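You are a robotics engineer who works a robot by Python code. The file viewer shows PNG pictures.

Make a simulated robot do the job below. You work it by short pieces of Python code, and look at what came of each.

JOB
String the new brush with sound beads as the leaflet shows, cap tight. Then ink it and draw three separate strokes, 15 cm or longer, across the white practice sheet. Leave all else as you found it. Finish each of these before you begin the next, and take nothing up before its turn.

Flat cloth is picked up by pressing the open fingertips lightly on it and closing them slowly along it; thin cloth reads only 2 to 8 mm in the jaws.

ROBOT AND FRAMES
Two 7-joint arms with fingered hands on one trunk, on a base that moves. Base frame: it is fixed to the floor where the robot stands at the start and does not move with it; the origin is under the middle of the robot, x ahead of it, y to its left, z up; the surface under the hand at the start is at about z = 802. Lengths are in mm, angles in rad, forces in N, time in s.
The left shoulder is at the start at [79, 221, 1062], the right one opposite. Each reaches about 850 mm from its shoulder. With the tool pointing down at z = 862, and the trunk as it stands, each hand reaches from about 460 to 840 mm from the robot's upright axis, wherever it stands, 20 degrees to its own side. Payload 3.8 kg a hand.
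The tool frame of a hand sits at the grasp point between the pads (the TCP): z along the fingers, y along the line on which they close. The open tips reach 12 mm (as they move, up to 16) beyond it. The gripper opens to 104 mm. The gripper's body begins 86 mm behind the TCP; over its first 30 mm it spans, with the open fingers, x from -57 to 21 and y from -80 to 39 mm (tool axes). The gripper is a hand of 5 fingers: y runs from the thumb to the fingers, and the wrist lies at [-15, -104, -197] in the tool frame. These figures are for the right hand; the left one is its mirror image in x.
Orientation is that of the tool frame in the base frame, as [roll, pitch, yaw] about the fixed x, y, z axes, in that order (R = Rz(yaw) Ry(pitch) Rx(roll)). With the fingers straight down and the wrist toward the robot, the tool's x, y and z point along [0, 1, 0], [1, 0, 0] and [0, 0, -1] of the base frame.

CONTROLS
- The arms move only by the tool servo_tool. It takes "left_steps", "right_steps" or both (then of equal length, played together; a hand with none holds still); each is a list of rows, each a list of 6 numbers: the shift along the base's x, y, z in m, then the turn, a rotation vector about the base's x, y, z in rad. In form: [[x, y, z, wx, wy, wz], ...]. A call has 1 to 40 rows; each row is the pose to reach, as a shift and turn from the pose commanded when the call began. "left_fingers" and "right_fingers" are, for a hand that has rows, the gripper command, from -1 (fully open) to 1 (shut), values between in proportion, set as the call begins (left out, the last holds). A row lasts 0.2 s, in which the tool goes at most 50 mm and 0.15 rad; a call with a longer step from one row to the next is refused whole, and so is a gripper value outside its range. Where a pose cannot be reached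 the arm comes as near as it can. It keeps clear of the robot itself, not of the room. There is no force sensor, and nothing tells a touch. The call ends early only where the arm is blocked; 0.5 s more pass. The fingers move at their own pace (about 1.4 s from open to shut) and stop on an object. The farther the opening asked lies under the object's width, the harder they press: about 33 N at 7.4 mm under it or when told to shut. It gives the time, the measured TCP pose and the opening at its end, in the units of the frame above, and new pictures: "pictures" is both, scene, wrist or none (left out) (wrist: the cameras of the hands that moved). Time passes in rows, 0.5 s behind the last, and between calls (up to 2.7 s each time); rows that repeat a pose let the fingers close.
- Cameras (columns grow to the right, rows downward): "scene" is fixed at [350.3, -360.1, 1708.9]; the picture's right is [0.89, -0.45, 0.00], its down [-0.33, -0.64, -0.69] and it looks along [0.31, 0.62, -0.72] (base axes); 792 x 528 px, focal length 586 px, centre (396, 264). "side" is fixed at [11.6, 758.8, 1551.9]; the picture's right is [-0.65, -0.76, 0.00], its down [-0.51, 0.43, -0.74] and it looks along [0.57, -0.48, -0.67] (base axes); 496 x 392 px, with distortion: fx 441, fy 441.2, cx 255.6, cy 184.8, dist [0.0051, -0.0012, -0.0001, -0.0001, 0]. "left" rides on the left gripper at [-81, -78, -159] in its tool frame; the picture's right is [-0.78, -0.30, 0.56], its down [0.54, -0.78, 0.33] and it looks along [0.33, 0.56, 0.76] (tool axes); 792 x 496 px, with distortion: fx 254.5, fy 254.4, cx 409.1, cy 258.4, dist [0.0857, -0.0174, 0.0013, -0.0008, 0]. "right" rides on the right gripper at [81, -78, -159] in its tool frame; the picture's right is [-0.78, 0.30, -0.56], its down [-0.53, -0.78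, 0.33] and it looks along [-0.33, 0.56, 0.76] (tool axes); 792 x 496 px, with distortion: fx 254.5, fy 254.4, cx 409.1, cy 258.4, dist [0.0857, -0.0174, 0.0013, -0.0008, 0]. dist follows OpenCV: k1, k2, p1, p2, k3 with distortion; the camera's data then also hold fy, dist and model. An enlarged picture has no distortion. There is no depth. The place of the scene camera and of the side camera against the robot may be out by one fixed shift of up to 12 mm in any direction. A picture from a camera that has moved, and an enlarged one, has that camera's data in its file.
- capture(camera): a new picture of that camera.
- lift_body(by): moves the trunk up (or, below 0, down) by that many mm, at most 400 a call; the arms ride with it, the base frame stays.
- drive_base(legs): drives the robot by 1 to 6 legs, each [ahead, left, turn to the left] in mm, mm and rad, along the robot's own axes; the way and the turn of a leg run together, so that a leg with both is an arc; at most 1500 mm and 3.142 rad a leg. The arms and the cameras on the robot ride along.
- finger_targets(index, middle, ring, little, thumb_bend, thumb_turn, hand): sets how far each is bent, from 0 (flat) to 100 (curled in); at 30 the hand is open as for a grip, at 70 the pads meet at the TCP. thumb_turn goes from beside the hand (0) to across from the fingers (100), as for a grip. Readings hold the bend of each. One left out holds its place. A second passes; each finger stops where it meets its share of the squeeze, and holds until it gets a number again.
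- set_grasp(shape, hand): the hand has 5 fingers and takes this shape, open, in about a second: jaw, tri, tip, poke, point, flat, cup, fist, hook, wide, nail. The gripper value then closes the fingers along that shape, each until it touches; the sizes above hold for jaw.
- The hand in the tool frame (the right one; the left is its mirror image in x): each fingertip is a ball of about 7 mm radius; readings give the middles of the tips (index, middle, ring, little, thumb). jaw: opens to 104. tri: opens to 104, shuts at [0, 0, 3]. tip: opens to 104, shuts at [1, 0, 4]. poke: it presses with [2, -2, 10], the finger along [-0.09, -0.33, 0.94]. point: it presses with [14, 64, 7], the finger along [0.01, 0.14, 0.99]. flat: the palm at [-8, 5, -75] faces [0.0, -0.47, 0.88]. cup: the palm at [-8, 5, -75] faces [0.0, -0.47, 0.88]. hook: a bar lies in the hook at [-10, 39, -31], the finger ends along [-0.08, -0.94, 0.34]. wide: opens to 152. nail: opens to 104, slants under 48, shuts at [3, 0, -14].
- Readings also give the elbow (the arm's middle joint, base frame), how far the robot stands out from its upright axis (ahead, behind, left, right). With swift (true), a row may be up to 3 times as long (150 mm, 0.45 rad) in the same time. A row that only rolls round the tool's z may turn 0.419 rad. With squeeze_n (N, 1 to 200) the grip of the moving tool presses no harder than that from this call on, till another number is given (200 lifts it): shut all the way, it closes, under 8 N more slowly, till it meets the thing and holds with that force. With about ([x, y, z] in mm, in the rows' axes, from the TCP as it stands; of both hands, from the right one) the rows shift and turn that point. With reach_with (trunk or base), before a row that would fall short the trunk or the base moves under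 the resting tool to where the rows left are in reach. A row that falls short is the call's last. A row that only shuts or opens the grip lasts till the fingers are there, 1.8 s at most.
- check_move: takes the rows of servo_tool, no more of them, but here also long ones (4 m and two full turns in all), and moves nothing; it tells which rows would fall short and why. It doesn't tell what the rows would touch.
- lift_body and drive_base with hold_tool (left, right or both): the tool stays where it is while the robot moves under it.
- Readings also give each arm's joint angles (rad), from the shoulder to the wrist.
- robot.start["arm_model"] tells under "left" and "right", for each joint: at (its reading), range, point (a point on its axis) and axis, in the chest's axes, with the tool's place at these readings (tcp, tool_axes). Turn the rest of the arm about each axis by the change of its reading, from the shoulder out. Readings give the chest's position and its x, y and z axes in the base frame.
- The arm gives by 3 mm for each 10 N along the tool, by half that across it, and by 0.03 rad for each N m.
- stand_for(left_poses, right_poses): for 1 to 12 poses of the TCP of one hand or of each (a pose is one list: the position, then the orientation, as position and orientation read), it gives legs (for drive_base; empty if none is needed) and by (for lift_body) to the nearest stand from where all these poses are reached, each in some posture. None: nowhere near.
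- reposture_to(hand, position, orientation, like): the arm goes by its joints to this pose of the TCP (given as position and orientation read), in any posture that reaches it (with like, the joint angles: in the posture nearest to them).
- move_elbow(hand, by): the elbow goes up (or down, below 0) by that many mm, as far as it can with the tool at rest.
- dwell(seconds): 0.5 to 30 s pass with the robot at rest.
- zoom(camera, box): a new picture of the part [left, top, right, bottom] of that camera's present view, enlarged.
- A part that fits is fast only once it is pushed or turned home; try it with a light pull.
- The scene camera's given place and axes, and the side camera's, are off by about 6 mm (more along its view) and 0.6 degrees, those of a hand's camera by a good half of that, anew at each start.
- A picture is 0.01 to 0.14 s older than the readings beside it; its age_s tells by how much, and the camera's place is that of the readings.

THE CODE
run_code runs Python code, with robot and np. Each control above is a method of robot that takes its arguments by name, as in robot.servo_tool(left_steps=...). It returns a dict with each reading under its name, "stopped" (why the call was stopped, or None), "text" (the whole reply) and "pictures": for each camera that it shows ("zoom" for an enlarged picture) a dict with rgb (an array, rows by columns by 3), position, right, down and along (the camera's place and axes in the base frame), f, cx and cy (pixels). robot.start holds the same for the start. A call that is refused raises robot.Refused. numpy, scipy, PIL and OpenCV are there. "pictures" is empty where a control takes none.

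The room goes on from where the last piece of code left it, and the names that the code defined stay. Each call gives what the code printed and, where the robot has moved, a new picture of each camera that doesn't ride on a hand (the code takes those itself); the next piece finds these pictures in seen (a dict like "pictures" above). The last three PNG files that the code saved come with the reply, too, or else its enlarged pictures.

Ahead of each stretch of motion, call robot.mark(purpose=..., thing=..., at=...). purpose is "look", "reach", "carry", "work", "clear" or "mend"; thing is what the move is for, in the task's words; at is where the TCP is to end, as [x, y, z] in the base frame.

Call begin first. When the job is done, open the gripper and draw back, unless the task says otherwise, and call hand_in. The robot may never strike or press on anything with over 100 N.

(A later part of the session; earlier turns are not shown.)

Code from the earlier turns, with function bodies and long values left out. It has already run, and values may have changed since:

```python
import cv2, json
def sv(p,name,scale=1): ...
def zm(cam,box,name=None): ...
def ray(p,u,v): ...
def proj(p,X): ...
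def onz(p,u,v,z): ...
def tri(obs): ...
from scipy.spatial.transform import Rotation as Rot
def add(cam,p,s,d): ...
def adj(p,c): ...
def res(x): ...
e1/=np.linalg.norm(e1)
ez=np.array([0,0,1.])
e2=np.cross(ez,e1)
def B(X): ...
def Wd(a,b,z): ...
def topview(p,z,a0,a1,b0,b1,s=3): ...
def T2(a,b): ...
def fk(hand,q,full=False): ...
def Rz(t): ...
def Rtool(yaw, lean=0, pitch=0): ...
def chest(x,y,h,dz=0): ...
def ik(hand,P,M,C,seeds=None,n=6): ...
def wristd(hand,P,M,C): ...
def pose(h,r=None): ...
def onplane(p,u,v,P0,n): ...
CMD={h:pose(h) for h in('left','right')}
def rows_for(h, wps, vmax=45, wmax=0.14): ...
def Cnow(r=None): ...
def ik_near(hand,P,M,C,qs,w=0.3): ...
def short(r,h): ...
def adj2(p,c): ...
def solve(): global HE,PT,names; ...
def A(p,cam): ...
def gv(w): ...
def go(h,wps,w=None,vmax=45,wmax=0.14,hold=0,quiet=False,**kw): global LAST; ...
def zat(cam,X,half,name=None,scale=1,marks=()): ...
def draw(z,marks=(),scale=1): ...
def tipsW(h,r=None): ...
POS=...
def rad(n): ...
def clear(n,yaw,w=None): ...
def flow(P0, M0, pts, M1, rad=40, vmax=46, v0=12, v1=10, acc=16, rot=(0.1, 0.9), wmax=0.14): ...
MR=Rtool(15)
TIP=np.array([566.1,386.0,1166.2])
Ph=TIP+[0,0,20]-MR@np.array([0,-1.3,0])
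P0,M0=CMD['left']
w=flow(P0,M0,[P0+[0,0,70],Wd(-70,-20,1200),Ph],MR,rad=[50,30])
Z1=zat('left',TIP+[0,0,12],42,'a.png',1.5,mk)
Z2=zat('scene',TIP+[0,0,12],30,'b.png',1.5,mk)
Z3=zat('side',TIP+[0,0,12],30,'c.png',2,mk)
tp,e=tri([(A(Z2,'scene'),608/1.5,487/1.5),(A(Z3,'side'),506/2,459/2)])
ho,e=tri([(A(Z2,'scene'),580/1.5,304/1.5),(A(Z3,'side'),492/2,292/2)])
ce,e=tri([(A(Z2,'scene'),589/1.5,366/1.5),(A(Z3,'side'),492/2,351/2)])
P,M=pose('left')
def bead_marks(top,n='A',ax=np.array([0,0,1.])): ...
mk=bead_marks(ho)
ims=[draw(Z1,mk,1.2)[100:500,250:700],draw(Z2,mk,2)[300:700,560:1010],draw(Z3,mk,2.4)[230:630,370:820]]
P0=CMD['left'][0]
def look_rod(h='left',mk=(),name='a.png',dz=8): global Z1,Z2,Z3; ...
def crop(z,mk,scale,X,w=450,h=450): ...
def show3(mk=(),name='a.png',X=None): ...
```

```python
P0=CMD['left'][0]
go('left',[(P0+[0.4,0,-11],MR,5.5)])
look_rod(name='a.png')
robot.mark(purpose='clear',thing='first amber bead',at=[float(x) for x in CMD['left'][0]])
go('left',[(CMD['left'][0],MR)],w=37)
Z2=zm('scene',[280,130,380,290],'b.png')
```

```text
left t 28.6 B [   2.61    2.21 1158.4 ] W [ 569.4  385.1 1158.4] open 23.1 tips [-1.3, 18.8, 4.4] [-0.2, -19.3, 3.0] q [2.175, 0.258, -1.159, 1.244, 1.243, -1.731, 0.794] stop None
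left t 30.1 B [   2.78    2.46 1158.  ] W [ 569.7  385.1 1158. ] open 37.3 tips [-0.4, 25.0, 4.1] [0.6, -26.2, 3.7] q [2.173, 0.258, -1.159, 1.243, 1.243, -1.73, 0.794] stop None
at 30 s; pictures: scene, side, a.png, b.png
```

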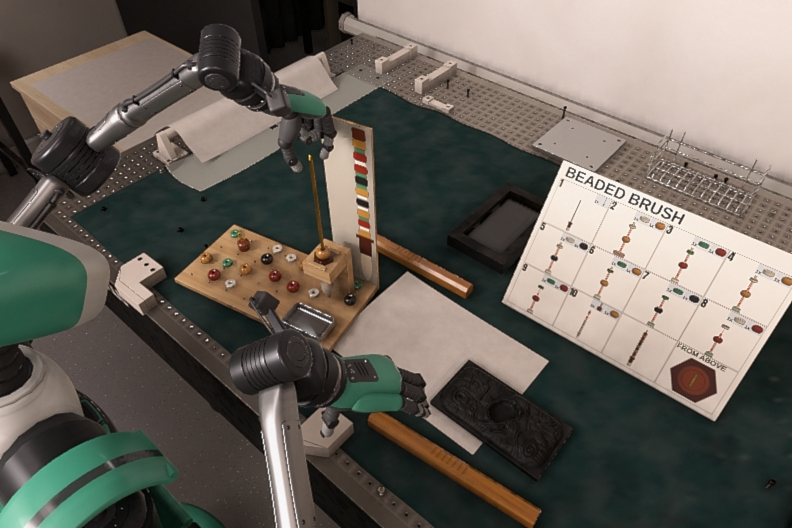

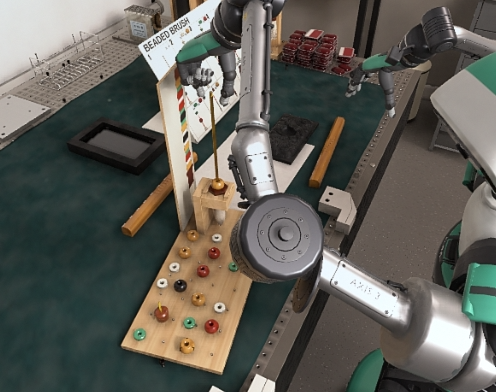

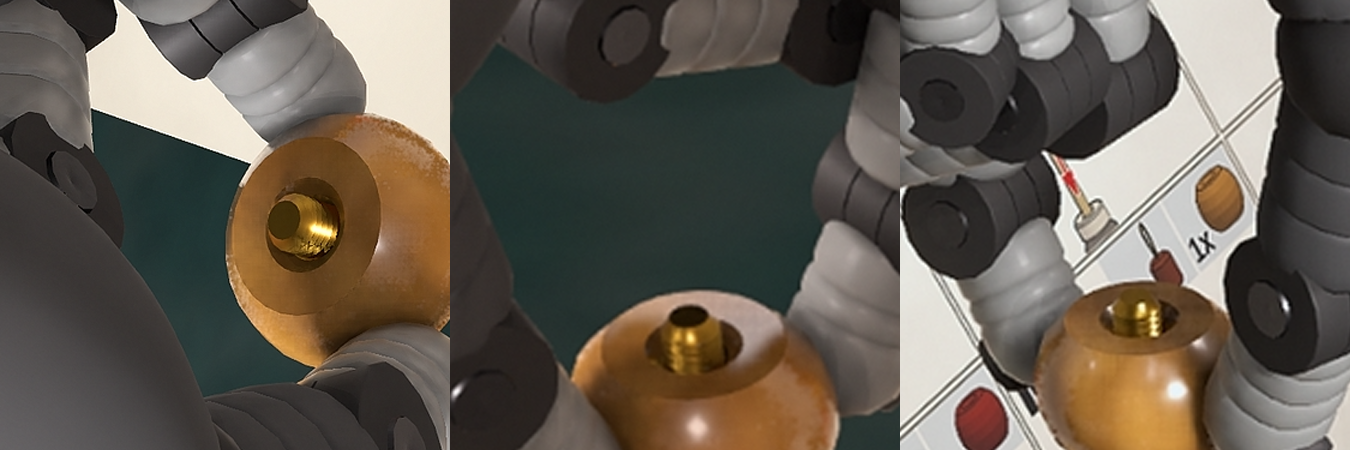

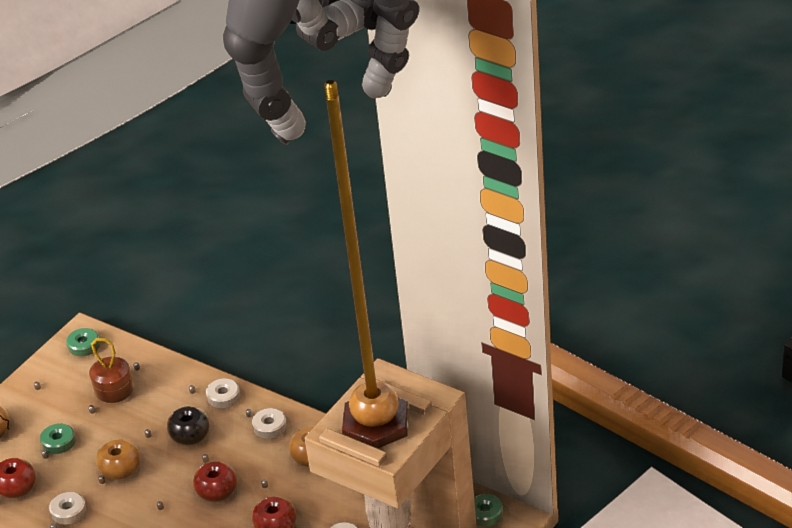

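```python
POS.pop('A2'); BOARD=817.5
def rect(z,X,half=22,s=10):
    g=np.arange(-half,half,1/s); xx,yy=np.meshgrid(g,-g)
    Q=np.array(X)+xx[...,None]*e1+yy[...,None]*e2
    uv=proj(A(z,z['cam']),Q.reshape(-1,3)).reshape(xx.shape+(2,)).astype(np.float32)-0.5
    return cv2.remap(z['rgb'],uv[...,0],uv[...,1],cv2.INTER_CUBIC)
def findhole(z,X,n,rng=5,half=22,s=10):
    im=rect(z,X,half,s); g=cv2.GaussianBlur(np.sqrt(im.astype(np.float32)+8),(0,0),1.2)
    gx=cv2.Sobel(g,cv2.CV_32F,1,0); gy=cv2.Sobel(g,cv2.CV_32F,0,1)
    rs=[5,10] if n[0] in 'GW' else [5,9.15]
    k=int(rng*s); c=half*s; sc=np.zeros((2*k+1,2*k+1))
    for t in np.linspace(0,2*np.pi,72,endpoint=False):
        e=np.minimum(np.linalg.norm(gx*np.cos(t)+gy*np.sin(t),axis=2),1.5)
        for r_ in rs:
            dx,dy=int(round(r_*s*np.cos(t))),int(round(r_*s*np.sin(t)))
            sc+=e[c+dy-k:c+dy+k+1,c+dx-k:c+dx+k+1]
    j,i=np.unravel_index(np.argmax(sc),sc.shape); da,db=(i-k)/s,-(j-k)/s
    for r_ in rs:
        for t in np.linspace(0,2*np.pi,20,endpoint=False): cv2.circle(im,(int(c+i-k+r_*s*np.cos(t)),int(c+j-k+r_*s*np.sin(t))),1,(0,255,255),-1)
    return np.array(X)+da*e1+db*e2,im,round(sc.max()/144,2)
def grip_pose(n,M,X=None,zt=None):
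    X=POS[n] if X is None else X
    zt=zt if zt is not None else (BOARD+7.7 if n[0] in 'GW' else BOARD+8.8)
    return np.array([X[0],X[1],zt])-M@np.array([0,-2.0,3.3])
def check_part(h,n,name='a.png'):
    X=POS[n]; z1=zat(h,X,45); z2=zat('scene',X,22)
    X1,i1,s1_=findhole(z1,X,n); X2,i2,s2_=findhole(z2,X,n)
    print(n,'hand cam shift',B(X1)-B(X),s1_,' scene',B(X2)-B(X),s2_)
    sv(np.hstack([i1,i2,crop(z1,(),0.9,X,440,440)]),name); return X1,X2
def reach(h,n,M,thing,via=None,w=None,hov=24):
    Pg=grip_pose(n,M); P0,M0=CMD[h]
    robot.mark(purpose='reach',thing=thing,at=[float(x) for x in Pg])
    side=M0[:,0]*(1 if h=='left' else -1); side[2]=0; side/=np.linalg.norm(side)
    pts=([P0+side*60+[0,0,8]] if via is None else via)+[Pg+[0,0,hov+60],Pg+[0,0,hov]]
    wp=flow(P0,M0,pts,M,rad=35)
    c=robot.check_move(**{h+'_steps':rows_for(h,wp)})['text']
    if not c.startswith('every'): print(c); return
    go(h,wp,w=w)
Mg=Rtool(-15)
reach('left','W1',Mg,'first white spacer',w=34)
X1,X2=check_part('left','W1')
```

```text
left t 32.9 B [-197.39  -61.08  850.3 ] W [403.9 514.  850.3] open 36.8 tips [-0.1, 24.7, 4.0] [-0.3, -24.3, 2.6] q [1.384, 1.302, -1.155, 2.19, 1.326, -1.002, 0.255] stop None
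W1 hand cam shift [-0.7 -0.1  0. ] 1.1  scene [-0.7  0.3  0. ] 1.16
at 33 s; pictures: scene, side, a.png
```

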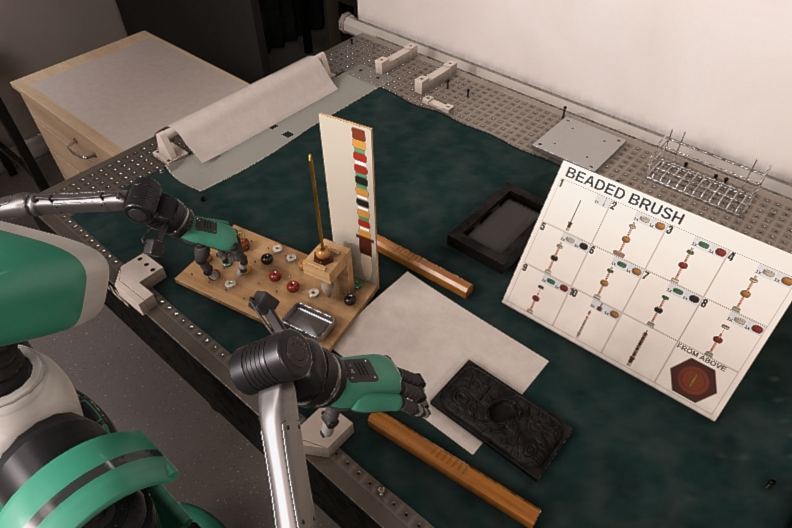

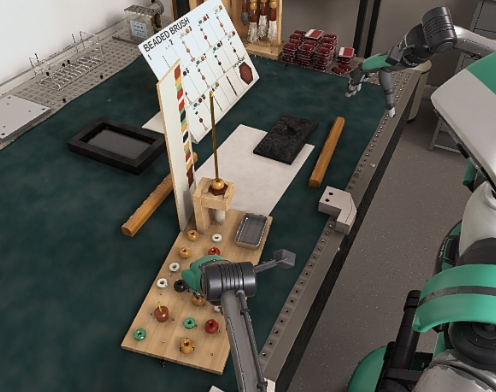

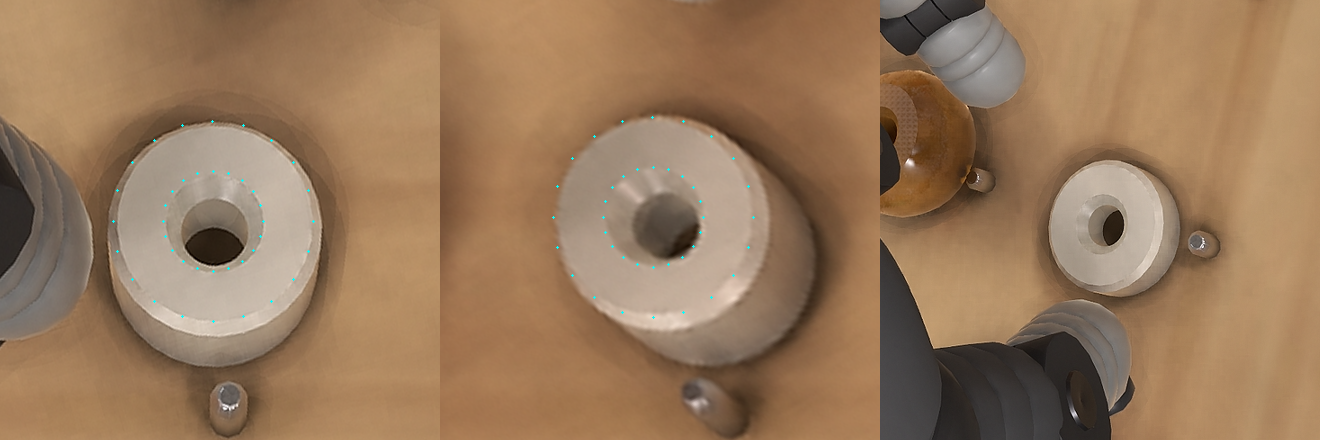

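```python
POS['W1']=(X1+X2)/2
def pinch(h,n,M,zt=None,sq=8,name='a.png'):
    global Z1,Z2,Z3
    Pg=grip_pose(n,M,zt=zt); X=POS[n]
    go(h,[(Pg+[0,0,12],M,14),(Pg+[0,0,3],M,10),(Pg,M,5)],quiet=True)
    print('down',pose(h)[0]-Pg)
    go(h,[(Pg,M)],w=0,squeeze_n=sq)
    Z1=zat(h,X,42); Z2=zat('scene',X,30); Z3=zat('side',X,30)
    show3(bead_marks(X,n)[:2],name,X)
pinch('left','W1',Mg,zt=BOARD+7.1)
```

```text
down [1.41 0.49 1.6 ]
left t 34.7 B [-197.01  -60.    829.3 ] W [405.  514.3 829.3] open 23.3 tips [-0.9, 15.1, 2.6] [0.1, -15.9, 1.4] q [1.34, 1.297, -1.178, 2.18, 1.276, -0.956, 0.258] stop None
at 35 s; pictures: scene, side, a.png
```

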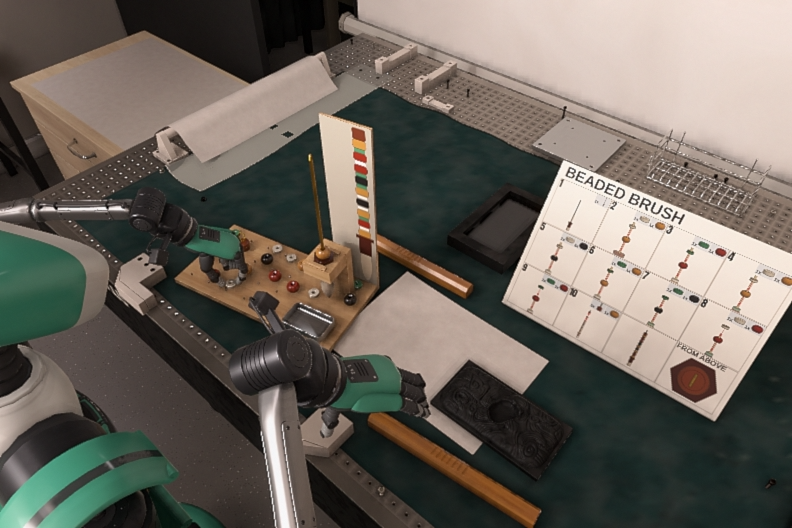

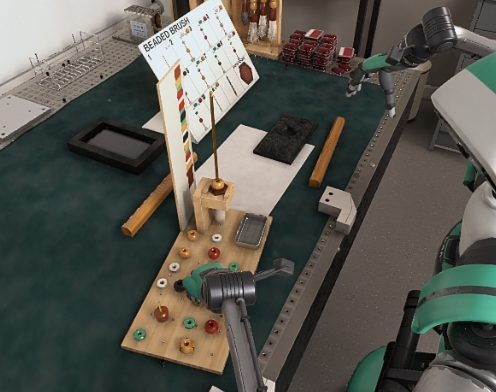

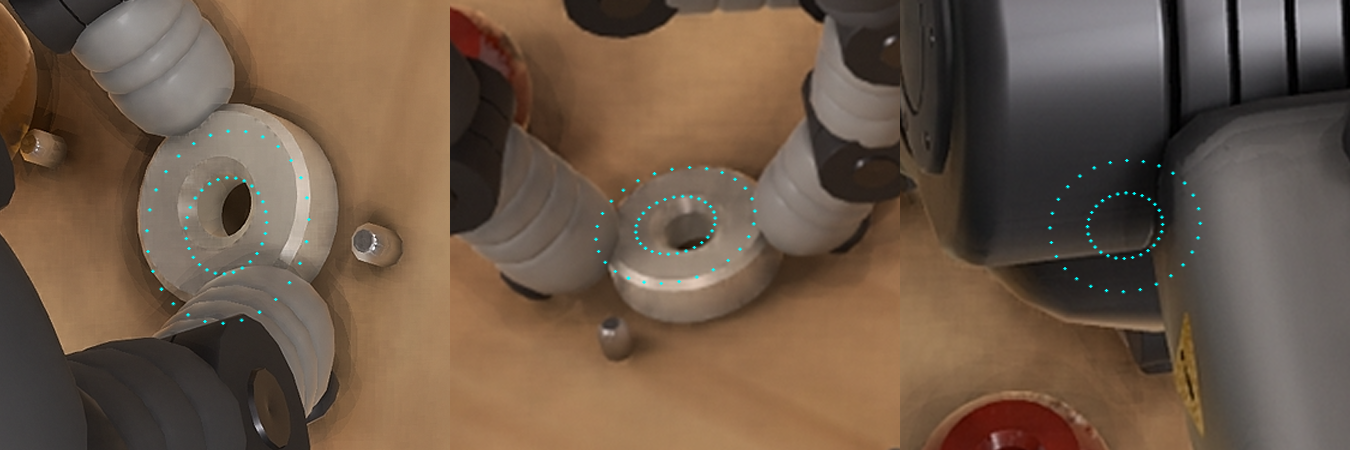

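```python
robot.mark(purpose='carry',thing='first white spacer onto the rod',at=[float(x) for x in TIP+[0,0,16]])
Pg=CMD['left'][0]; Pm,Mm=pose('left'); X=POS['W1']
hx,_,_=findhole(Z1,X,'W'); print('in tool',Mm.T@(hx-Pm))
go('left',[(Pg+[0,0,12],Mg,6)])
P,M=pose('left'); X=P+M@(Mm.T@(hx-Pm))
Z1=zat('left',X,42); Z2=zat('scene',X,30); Z3=zat('side',X,30)
show3(bead_marks(X,'W')[:2],'a.png',X)
```

```text
in tool [-0.34 -0.64  3.86]
left t 35.6 B [-198.73  -60.03  840.1 ] W [404.  515.7 840.1] open 16.6 tips [-1.4, 9.8, 2.0] [-1.6, -9.6, 0.9] q [1.356, 1.302, -1.161, 2.185, 1.302, -0.979, 0.253] stop None
at 36 s; pictures: scene, side, a.png
```

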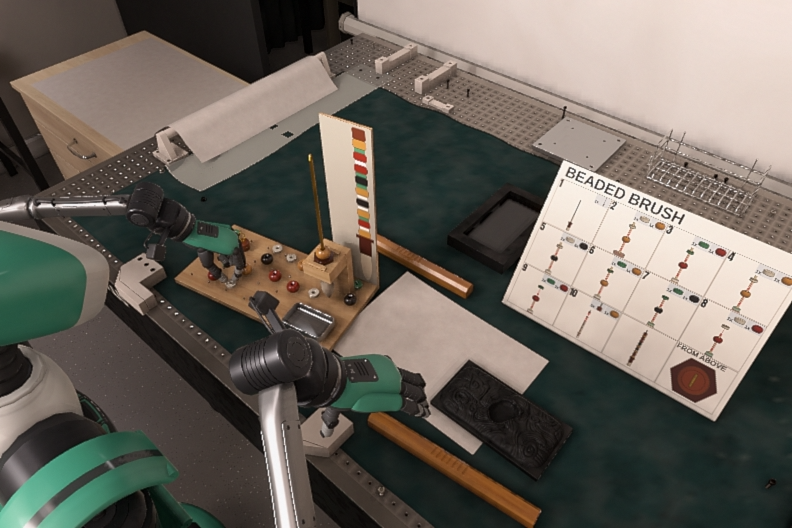

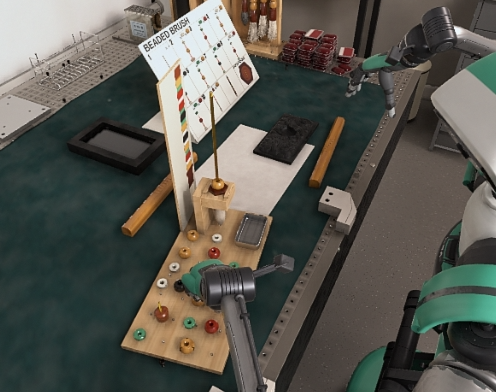

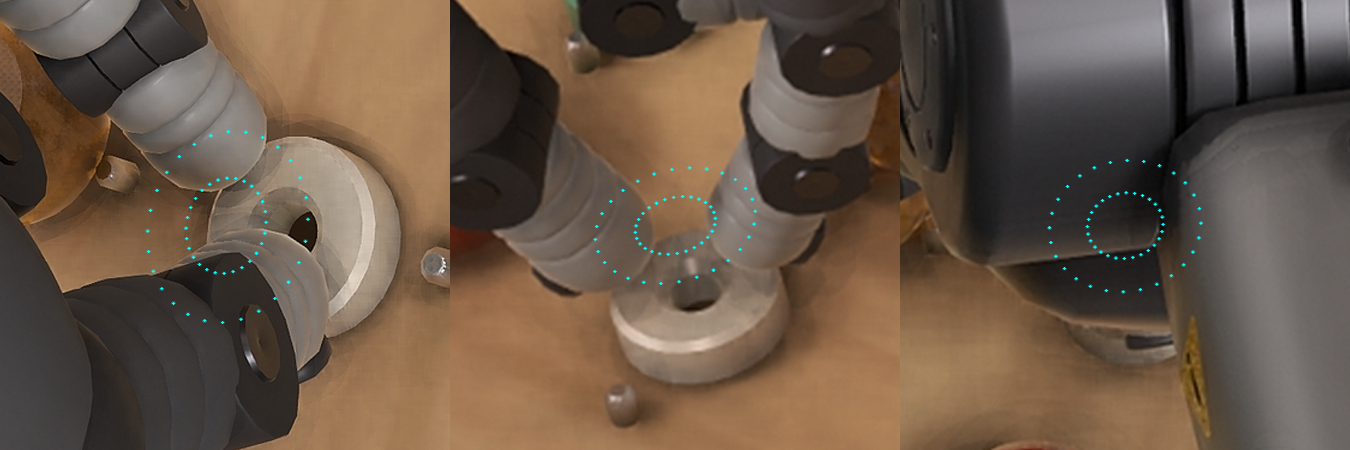

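```python
robot.mark(purpose='mend',thing='first white spacer',at=[float(x) for x in grip_pose('W1',Mg)])
go('left',[(CMD['left'][0],Mg)],w=32)
POS['W1']=hx.copy(); X1,X2=check_part('left','W1',name='b.png'); POS['W1']=(X1+X2)/2
def pinch(h,n,M,zt=None,sq=8,name='a.png',dy=0):
    global Z1,Z2,Z3
    Pg=grip_pose(n,M,zt=zt)+M[:,1]*dy; X=POS[n]; dz=CMD[h][0][2]-Pg[2]
    go(h,([(Pg+[0,0,12],M,14)] if dz>16 else [])+[(Pg+[0,0,4],M,10),(Pg,M,5)],quiet=True)
    print('down',pose(h)[0]-Pg)
    go(h,[(Pg,M)],w=0,squeeze_n=sq,hold=3)
    Z1=zat(h,X,42); Z2=zat('scene',X,30); Z3=zat('side',X,30)
    show3(bead_marks(X,n)[:2],name,X)
pinch('left','W1',Mg,zt=BOARD+5.2,dy=-1)
```

```text
left t 37.0 B [-198.81  -59.98  839.9 ] W [404.  515.8 839.9] open 29.9 tips [-0.8, 22.9, 3.8] [-0.1, -24.0, 2.7] q [1.356, 1.302, -1.161, 2.185, 1.302, -0.979, 0.253] stop None
W1 hand cam shift [-0.3 -0.2  0. ] 1.07  scene [-1.4 -0.3  0. ] 1.15
down [1.73 0.06 3.7 ]
left t 39.1 B [-196.18  -56.33  831.  ] W [408.5 515.7 831. ] open 13.1 tips [-1.2, 15.9, 4.4] [-0.5, -14.9, 3.2] q [1.333, 1.295, -1.169, 2.175, 1.274, -0.946, 0.255] stop None
at 39 s; pictures: scene, side, b.png, a.png
```

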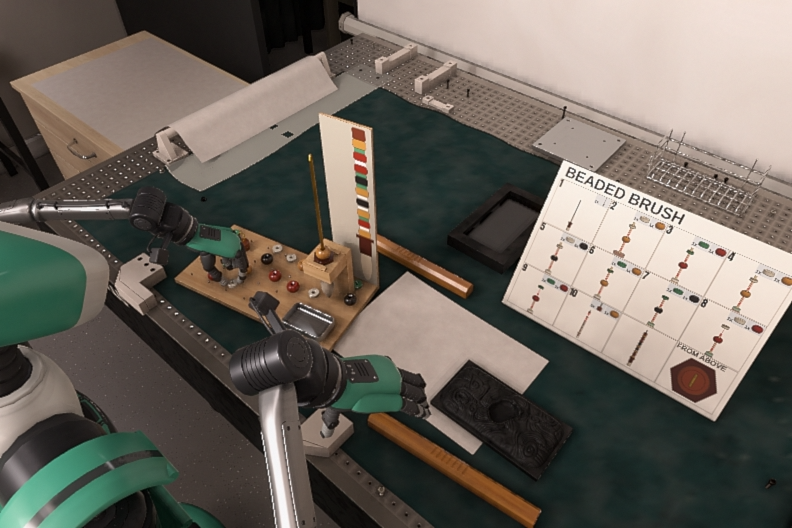

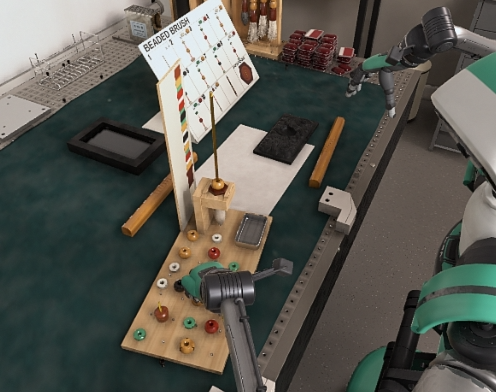

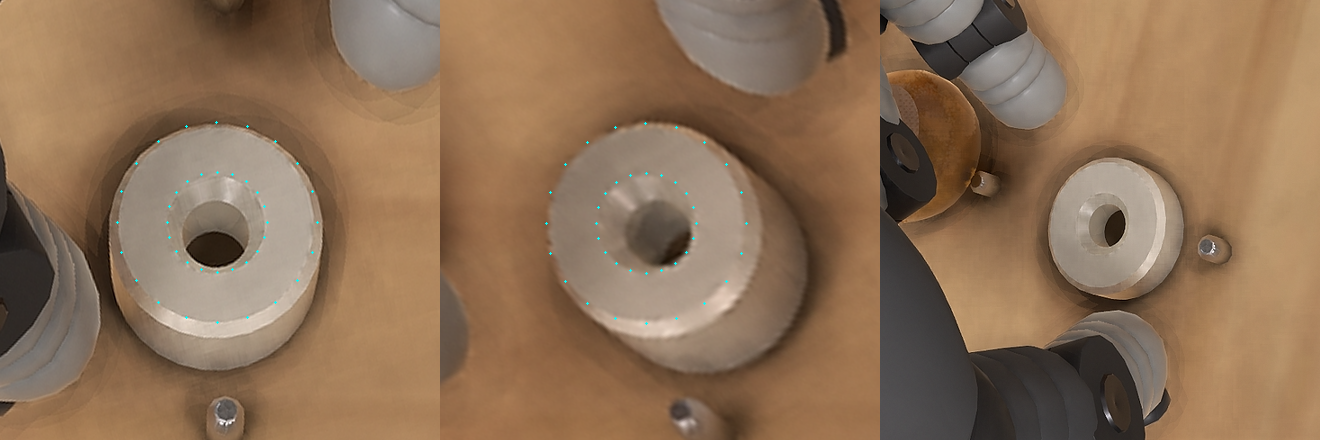

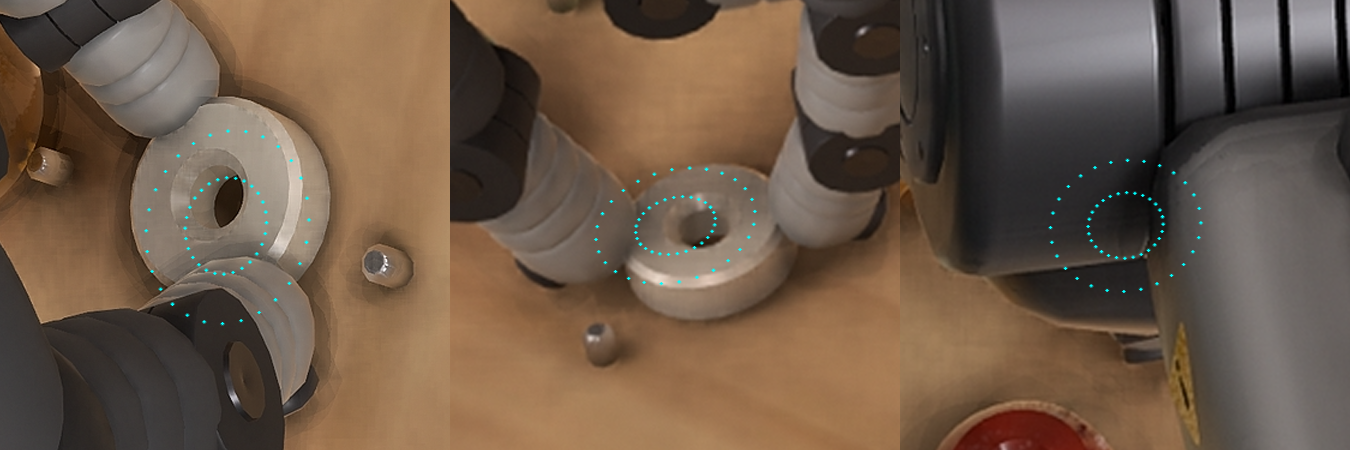

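```python
Pg=CMD['left'][0]
go('left',[(Pg+[0,0,4],Mg),(Pg+[0,0,16],Mg),(Pg+[0,0,30],Mg)],w=34)
r=LAST=robot.set_grasp(shape='nail',hand='left'); short(r,'left')
go('left',[(CMD['left'][0],Mg)],w=32,hold=1)
print(LAST['left_fingertips'],LAST['left_bend'])
P,M=pose('left'); X=P+M@np.array([0,0,0])
T=tipsW('left'); mk=[('ball',T[0],7),('ball',T[4],7)]
Z1=zat('left',X,60,'a.png',1.5,mk); Z2=zat('scene',X+[0,0,10],30,'b.png',1.5,mk)
```

```text
left t 40.2 B [-197.24  -60.69  856.4 ] W [404.3 514.1 856.4] open 34.1 tips [-0.2, 24.9, 4.4] [0.0, -23.8, 2.6] q [1.375, 1.297, -1.126, 2.189, 1.335, -1.019, 0.251] stop None
left t 41.1 B [-197.27  -60.55  856.2 ] W [404.4 514.2 856.2] open 90.3 tips [-0.8, 57.3, 2.5] [0.4, -58.8, 1.7] q [1.375, 1.297, -1.127, 2.187, 1.335, -1.019, 0.251] stop None
left t 43.3 B [-197.27  -60.55  856.1 ] W [404.4 514.2 856.1] open 32.4 tips [-1.8, 22.2, -14.3] [-1.9, -23.2, -15.4] q [1.375, 1.297, -1.127, 2.187, 1.335, -1.019, 0.251] stop None
[[-1.8, 22.2, -14.3], [8.9, -2.3, -46.6], [25.1, -6.8, -55.0], [36.4, -8.2, -60.6], [-1.9, -23.2, -15.4]] [70.0, 93.0, 95.0, 96.0, 50.0, 100.0]
at 43 s; pictures: scene, side, a.png, b.png
```

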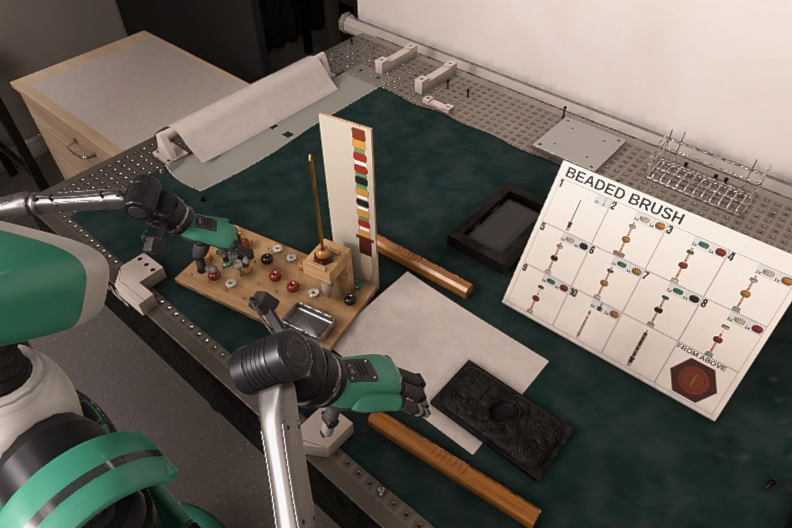

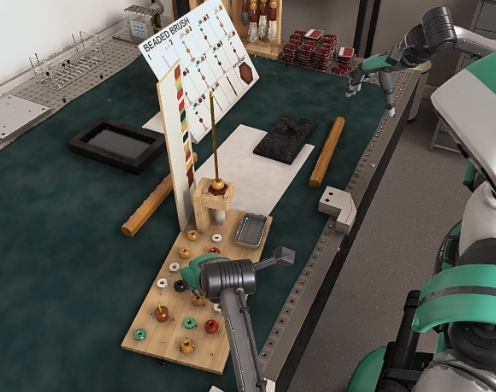

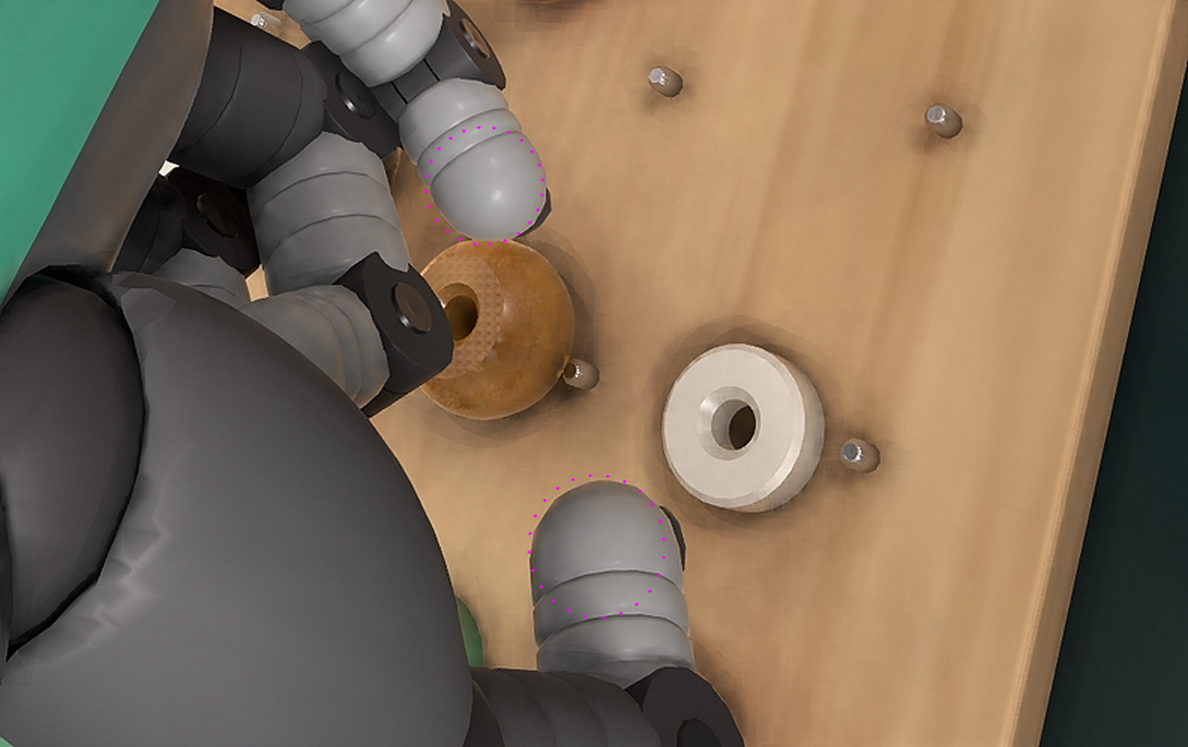

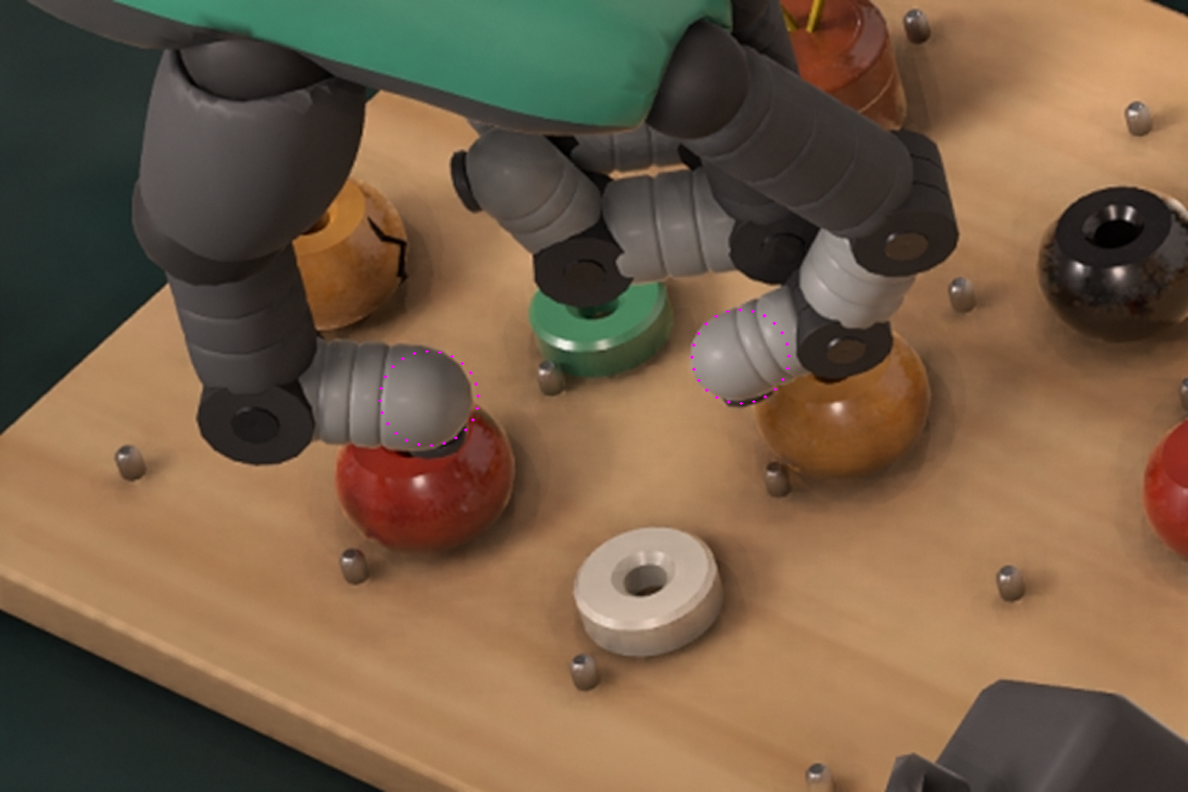

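```python
BOARD=818.5
X1,X2=check_part('left','W1',name='b.png'); POS['W1']=X1*0.6+X2*0.4
NC={'left':np.array([-2.0,-0.5,-15.0]),'right':np.array([2.0,-0.5,-15.0])}
def nail_pose(h,n,M,press=1.5):
    X=POS[n]; return np.array([X[0],X[1],BOARD+7.8-press])-M@NC[h]
Pg=nail_pose('left','W1',Mg)
robot.mark(purpose='reach',thing='first white spacer',at=[float(x) for x in Pg])
go('left',[(Pg+[0,0,14],Mg,17),(Pg+[0,0,5],Mg,9),(Pg,Mg,5)])
print(pose('left')[0]-Pg)
X=POS['W1']
Z1=zat('left',X,42); Z2=zat('scene',X,30); Z3=zat('side',X,30)
show3(bead_marks(X,'W')[:2],'a.png',X)
```

```text
W1 hand cam shift [ 0.9 -1.2  0. ] 1.08  scene [-0.4 -0.4  0. ] 1.23
left t 44.4 B [-198.39  -59.54  808.3 ] W [404.6 515.7 808.3] open 32.3 tips [-1.8, 22.2, -14.3] [-1.9, -23.2, -15.4] q [1.332, 1.293, -1.229, 2.166, 1.236, -0.906, 0.262] stop None
[ 0.5   0.01 -1.5 ]
at 44 s; pictures: scene, side, b.png, a.png
```

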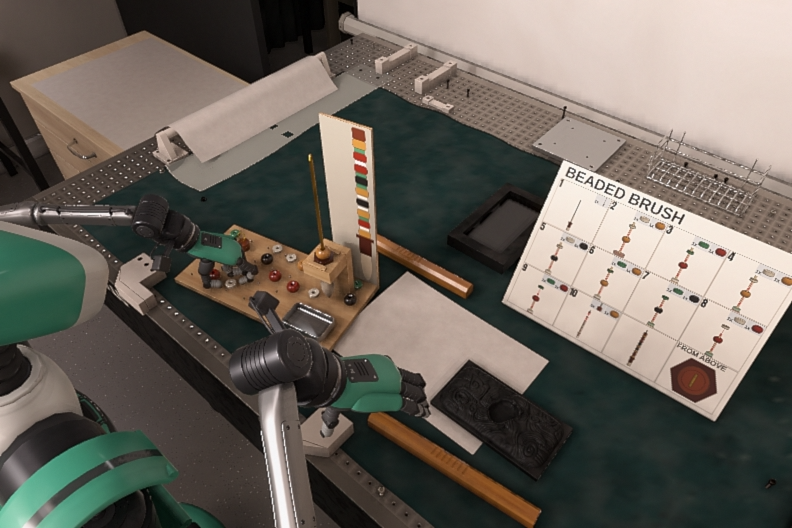

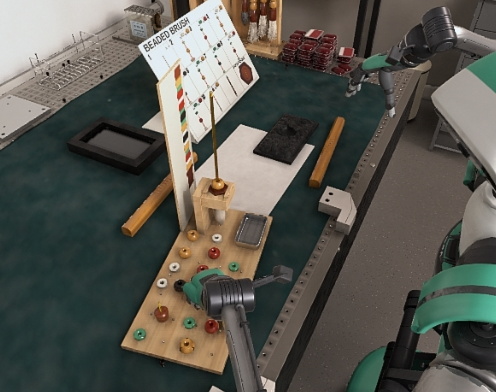

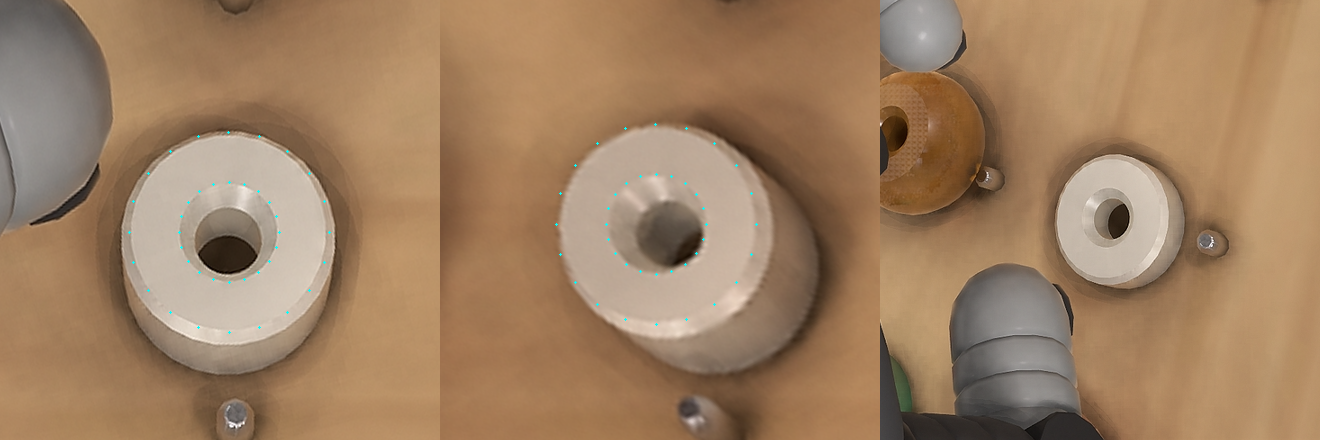

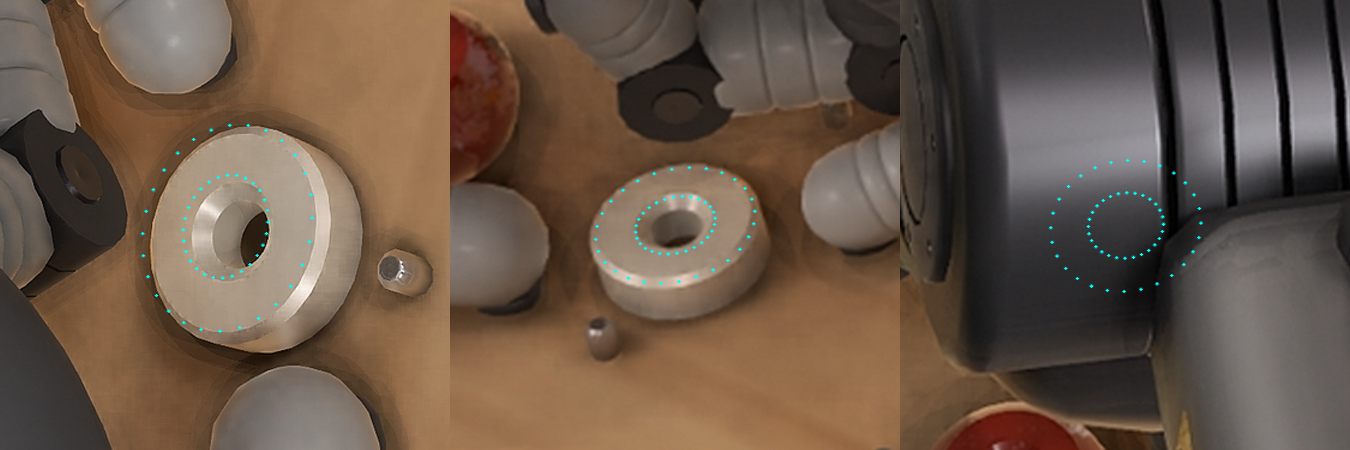

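```python
def uv(z,x,y):
    x0,y0,s=z['off']; return (A(z,z['cam']),(x+x0)/s,(y+y0)/s)
P,M=pose('left')
for a_,b_ in [((168,28),(403,198)),((294,450),(47,240))]:
    Xx,e=tri([uv(Z1,*a_),uv(Z2,*b_)]); print(Xx,M.T@(Xx-P),e)
go('left',[(Pg,Mg)],w=0,squeeze_n=5,hold=3)
Z1=zat('left',X,42); Z2=zat('scene',X,30); Z3=zat('side',X,30)
show3(bead_marks(X,'W')[:2],'a.png',X)
```

```text
[424.56 507.13 826.22] [ -3.14  21.55 -17.85] [0.22, 0.22]
[381.55 520.23 826.21] [ -1.52 -23.37 -18.  ] [0.66, 0.66]
left t 45.7 B [-198.34  -59.46  807.8 ] W [404.7 515.7 807.8] open 18.5 tips [-2.7, 15.3, -14.0] [-3.1, -16.9, -16.0] q [1.33, 1.295, -1.229, 2.166, 1.236, -0.902, 0.262] stop None
at 46 s; pictures: scene, side, a.png
```

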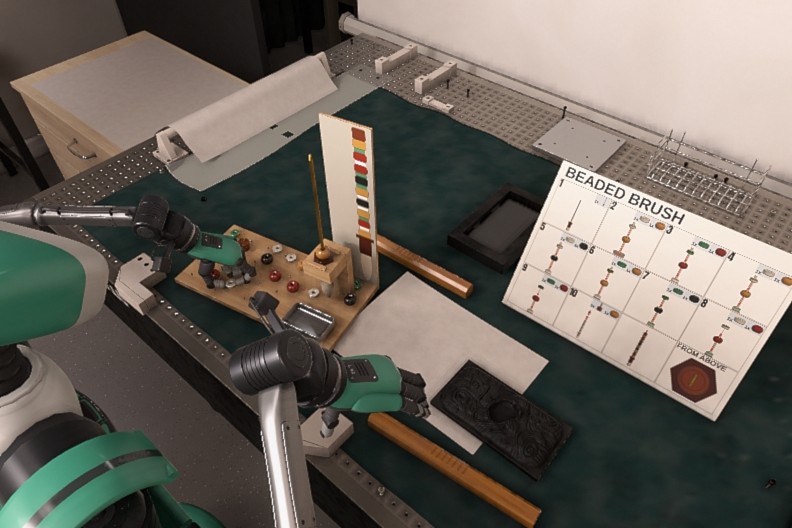

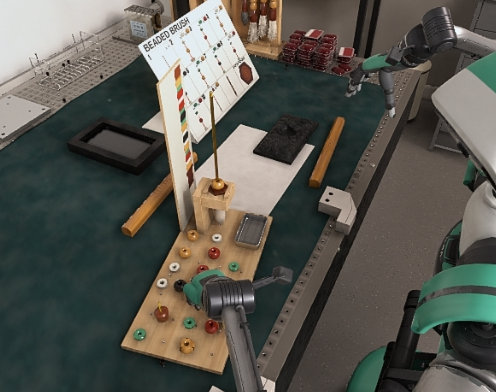

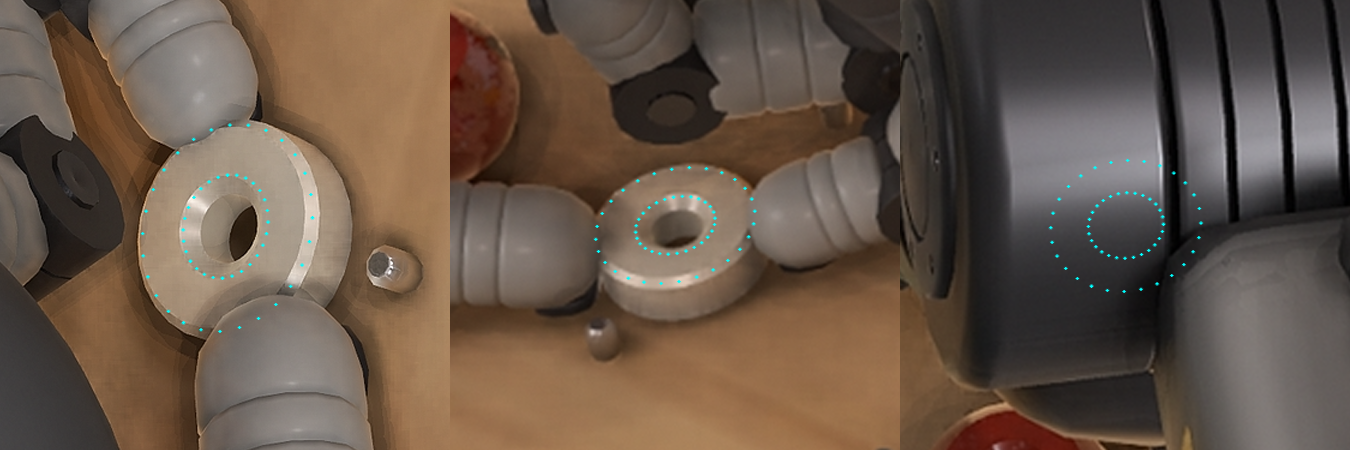

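```python
robot.mark(purpose='carry',thing='first white spacer onto the rod',at=[float(x) for x in TIP+[0,0,0]])
Pm,Mm=pose('left')
hx,_,_=findhole(Z1,X,'W'); print('in tool',Mm.T@(hx-Pm))
go('left',[(Pg+[0,0,16],Mg,8)])
P,M=pose('left'); X=P+M@(Mm.T@(hx-Pm))
Z1=zat('left',X,42); Z2=zat('scene',X,30); Z3=zat('side',X,30)
show3(bead_marks(X,'W')[:2],'a.png',X)
```

```text
in tool [ -1.45  -0.77 -17.64]
left t 46.5 B [-198.59  -59.65  825.2 ] W [404.4 515.8 825.2] open 16.3 tips [-2.9, 15.8, -13.3] [-3.3, -17.0, -14.9] q [1.353, 1.297, -1.204, 2.173, 1.272, -0.941, 0.257] stop None
at 47 s; pictures: scene, side, a.png
```

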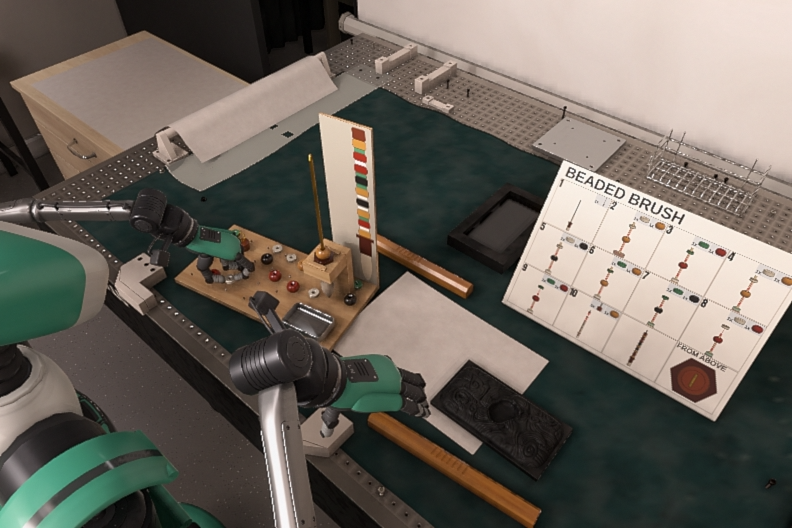

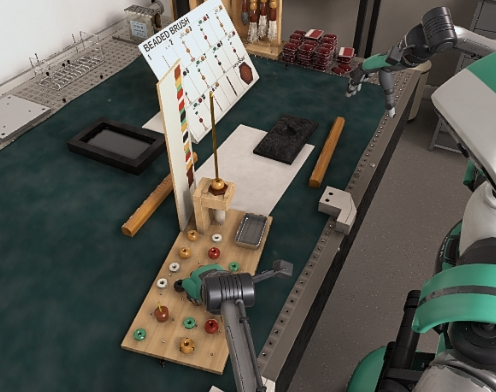

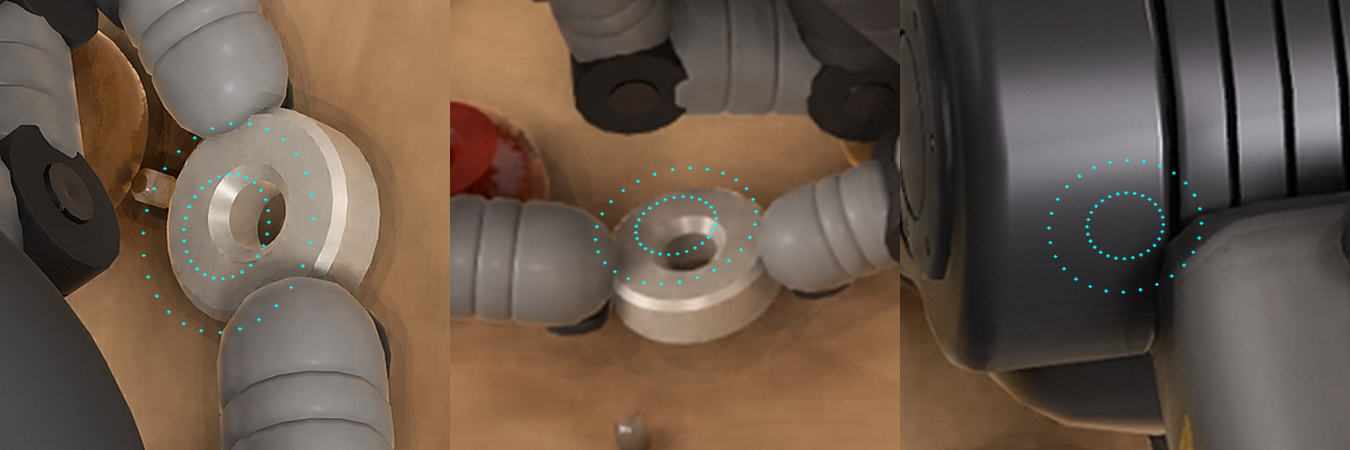

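```python
TIP=np.array([566.25,385.8,1166.2])
def locate(h,n,Xg,views=None,name='a.png',extra=()):
    global Z1,Z2,Z3
    Z1=zat(h,Xg,42); Z2=zat('scene',Xg,30); Z3=zat('side',Xg,30); Zs=[Z1,Z2,Z3]
    rs=[4.8,9.7] if n[0] in 'GW' else [4.8,9.0]
    G=[]
    for z in Zs:
        g=cv2.GaussianBlur(np.sqrt(z['rgb'].astype(np.float32)+8),(0,0),1.0 if z is not Z1 else 1.8)
        sc_=1.0 if z is not Z1 else 1.8
        G.append((A(z,z['cam']),cv2.Sobel(g,cv2.CV_32F,1,0)*sc_,cv2.Sobel(g,cv2.CV_32F,0,1)*sc_))
    ts=np.linspace(0,2*np.pi,60,endpoint=False); circ=np.stack([np.cos(ts),np.sin(ts),0*ts],1); tang=np.stack([-np.sin(ts),np.cos(ts),0*ts],1)
    def vscore(k,Cs,Rm=np.eye(3)):
        a,gx,gy=G[k]; tot=0
        for r_ in rs:
            ring=(circ*r_)@Rm.T; q0=proj(a,Cs[0]+ring); tq=proj(a,Cs[0]+ring+0.1*tang@Rm.T)-q0
            nn=np.stack([tq[:,1],-tq[:,0]],1); nn/=np.linalg.norm(nn,axis=1)[:,None]
            q=proj(a,(Cs[:,None,:]+ring[None]).reshape(-1,3)).reshape(len(Cs),-1,2).astype(np.float32)-0.5
            ex=cv2.remap(gx,q[...,0],q[...,1],cv2.INTER_LINEAR); ey=cv2.remap(gy,q[...,0],q[...,1],cv2.INTER_LINEAR)
            tot=tot+np.minimum(np.linalg.norm(ex*nn[None,:,0,None]+ey*nn[None,:,1,None],axis=2),2.5).mean(1)
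        return tot
    out=[]
    for k in range(3):
        a=G[k][0]; d=Xg-a['position']; d/=np.linalg.norm(d); u=np.cross(d,ez); u/=np.linalg.norm(u); v=np.cross(d,u)
        g=np.arange(-4.5,4.51,0.15); Cs=(Xg+g[:,None,None]*u+g[None,:,None]*v).reshape(-1,3)
        s_=vscore(k,Cs); c=Cs[np.argmax(s_)]; out.append((a,*proj(a,c)))
    views=views or [1,2]
    Xh,e=tri([out[k] for k in views]); Xall,eall=tri(out)
    best=max(((sum(vscore(k,np.array([Xh]) if k else np.array([onz(*out[0],Xh[2])]),Rot.from_rotvec([tx,ty,0]).as_matrix())[0] for k in sorted(set(views)|{0})),tx,ty) for tx in np.radians(np.arange(-12,13,2)) for ty in np.radians(np.arange(-12,13,2))))
    ax=Rot.from_rotvec([best[1],best[2],0]).as_matrix()@ez
    P,M=pose(h)
    print('hole-tip',Xh-TIP,e,'all',Xall-TIP,eall,'tool',M.T@(Xh-P),'axis',ax,'arm err',P-CMD[h][0])
    show3(bead_marks(Xh,n,ax)[:2]+[('ring',TIP,1.7)]+list(extra),name,Xh-[0,0,8])
    return Xh,ax
def thick(n): return 7.0 if n[0] in 'GW' else 16.4
def carry(h,n,thing,ht,M=None,via=None,gap=7,lift=70):
    # ht: the hole's top in the tool frame
    M=MR if M is None else M; P0,M0=CMD[h]
    Ph=TIP+[0,0,gap+thick(n)]-M@ht
    robot.mark(purpose='carry',thing=thing,at=[float(x) for x in Ph-[0,0,gap+thick(n)+4]])
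    s=-1 if h=='left' else 1
    pts=([P0+[0,0,lift]] if via is None else via)+[Ph+s*70*e1-20*e2+[0,0,14],Ph]
    wp=flow(P0,M0,pts,M,rad=[50]*(len(pts)-2)+[30],v0=9,v1=7)
    c=robot.check_move(**{h+'_steps':rows_for(h,wp)})['text']
    if not c.startswith('every'): print(c); return
    go(h,wp)
    P,Mm=pose(h); return locate(h,n,P+Mm@ht)
Xh,ax=carry('left','W1','first white spacer onto the rod',np.array([-2.0,-0.5,-14.7]),lift=50)
```

```text
left t 49.6 B [  -2.06    1.42 1168.2 ] W [ 566.1  388.5 1168.2] open 15.8 tips [-2.9, 15.8, -13.3] [-3.3, -17.0, -14.9] q [2.197, 0.264, -1.161, 1.229, 1.26, -1.735, 0.782] stop None
hole-tip [-2.77  1.24 15.2 ] [0.19, 0.19] all [-2.13  1.32 15.31] [1.12, 0.81, 0.36] tool [ -0.72  -2.93 -13.2 ] axis [0. 0. 1.] arm err [-0.12  0.64  2.7 ]
at 50 s; pictures: scene, side, a.png
```

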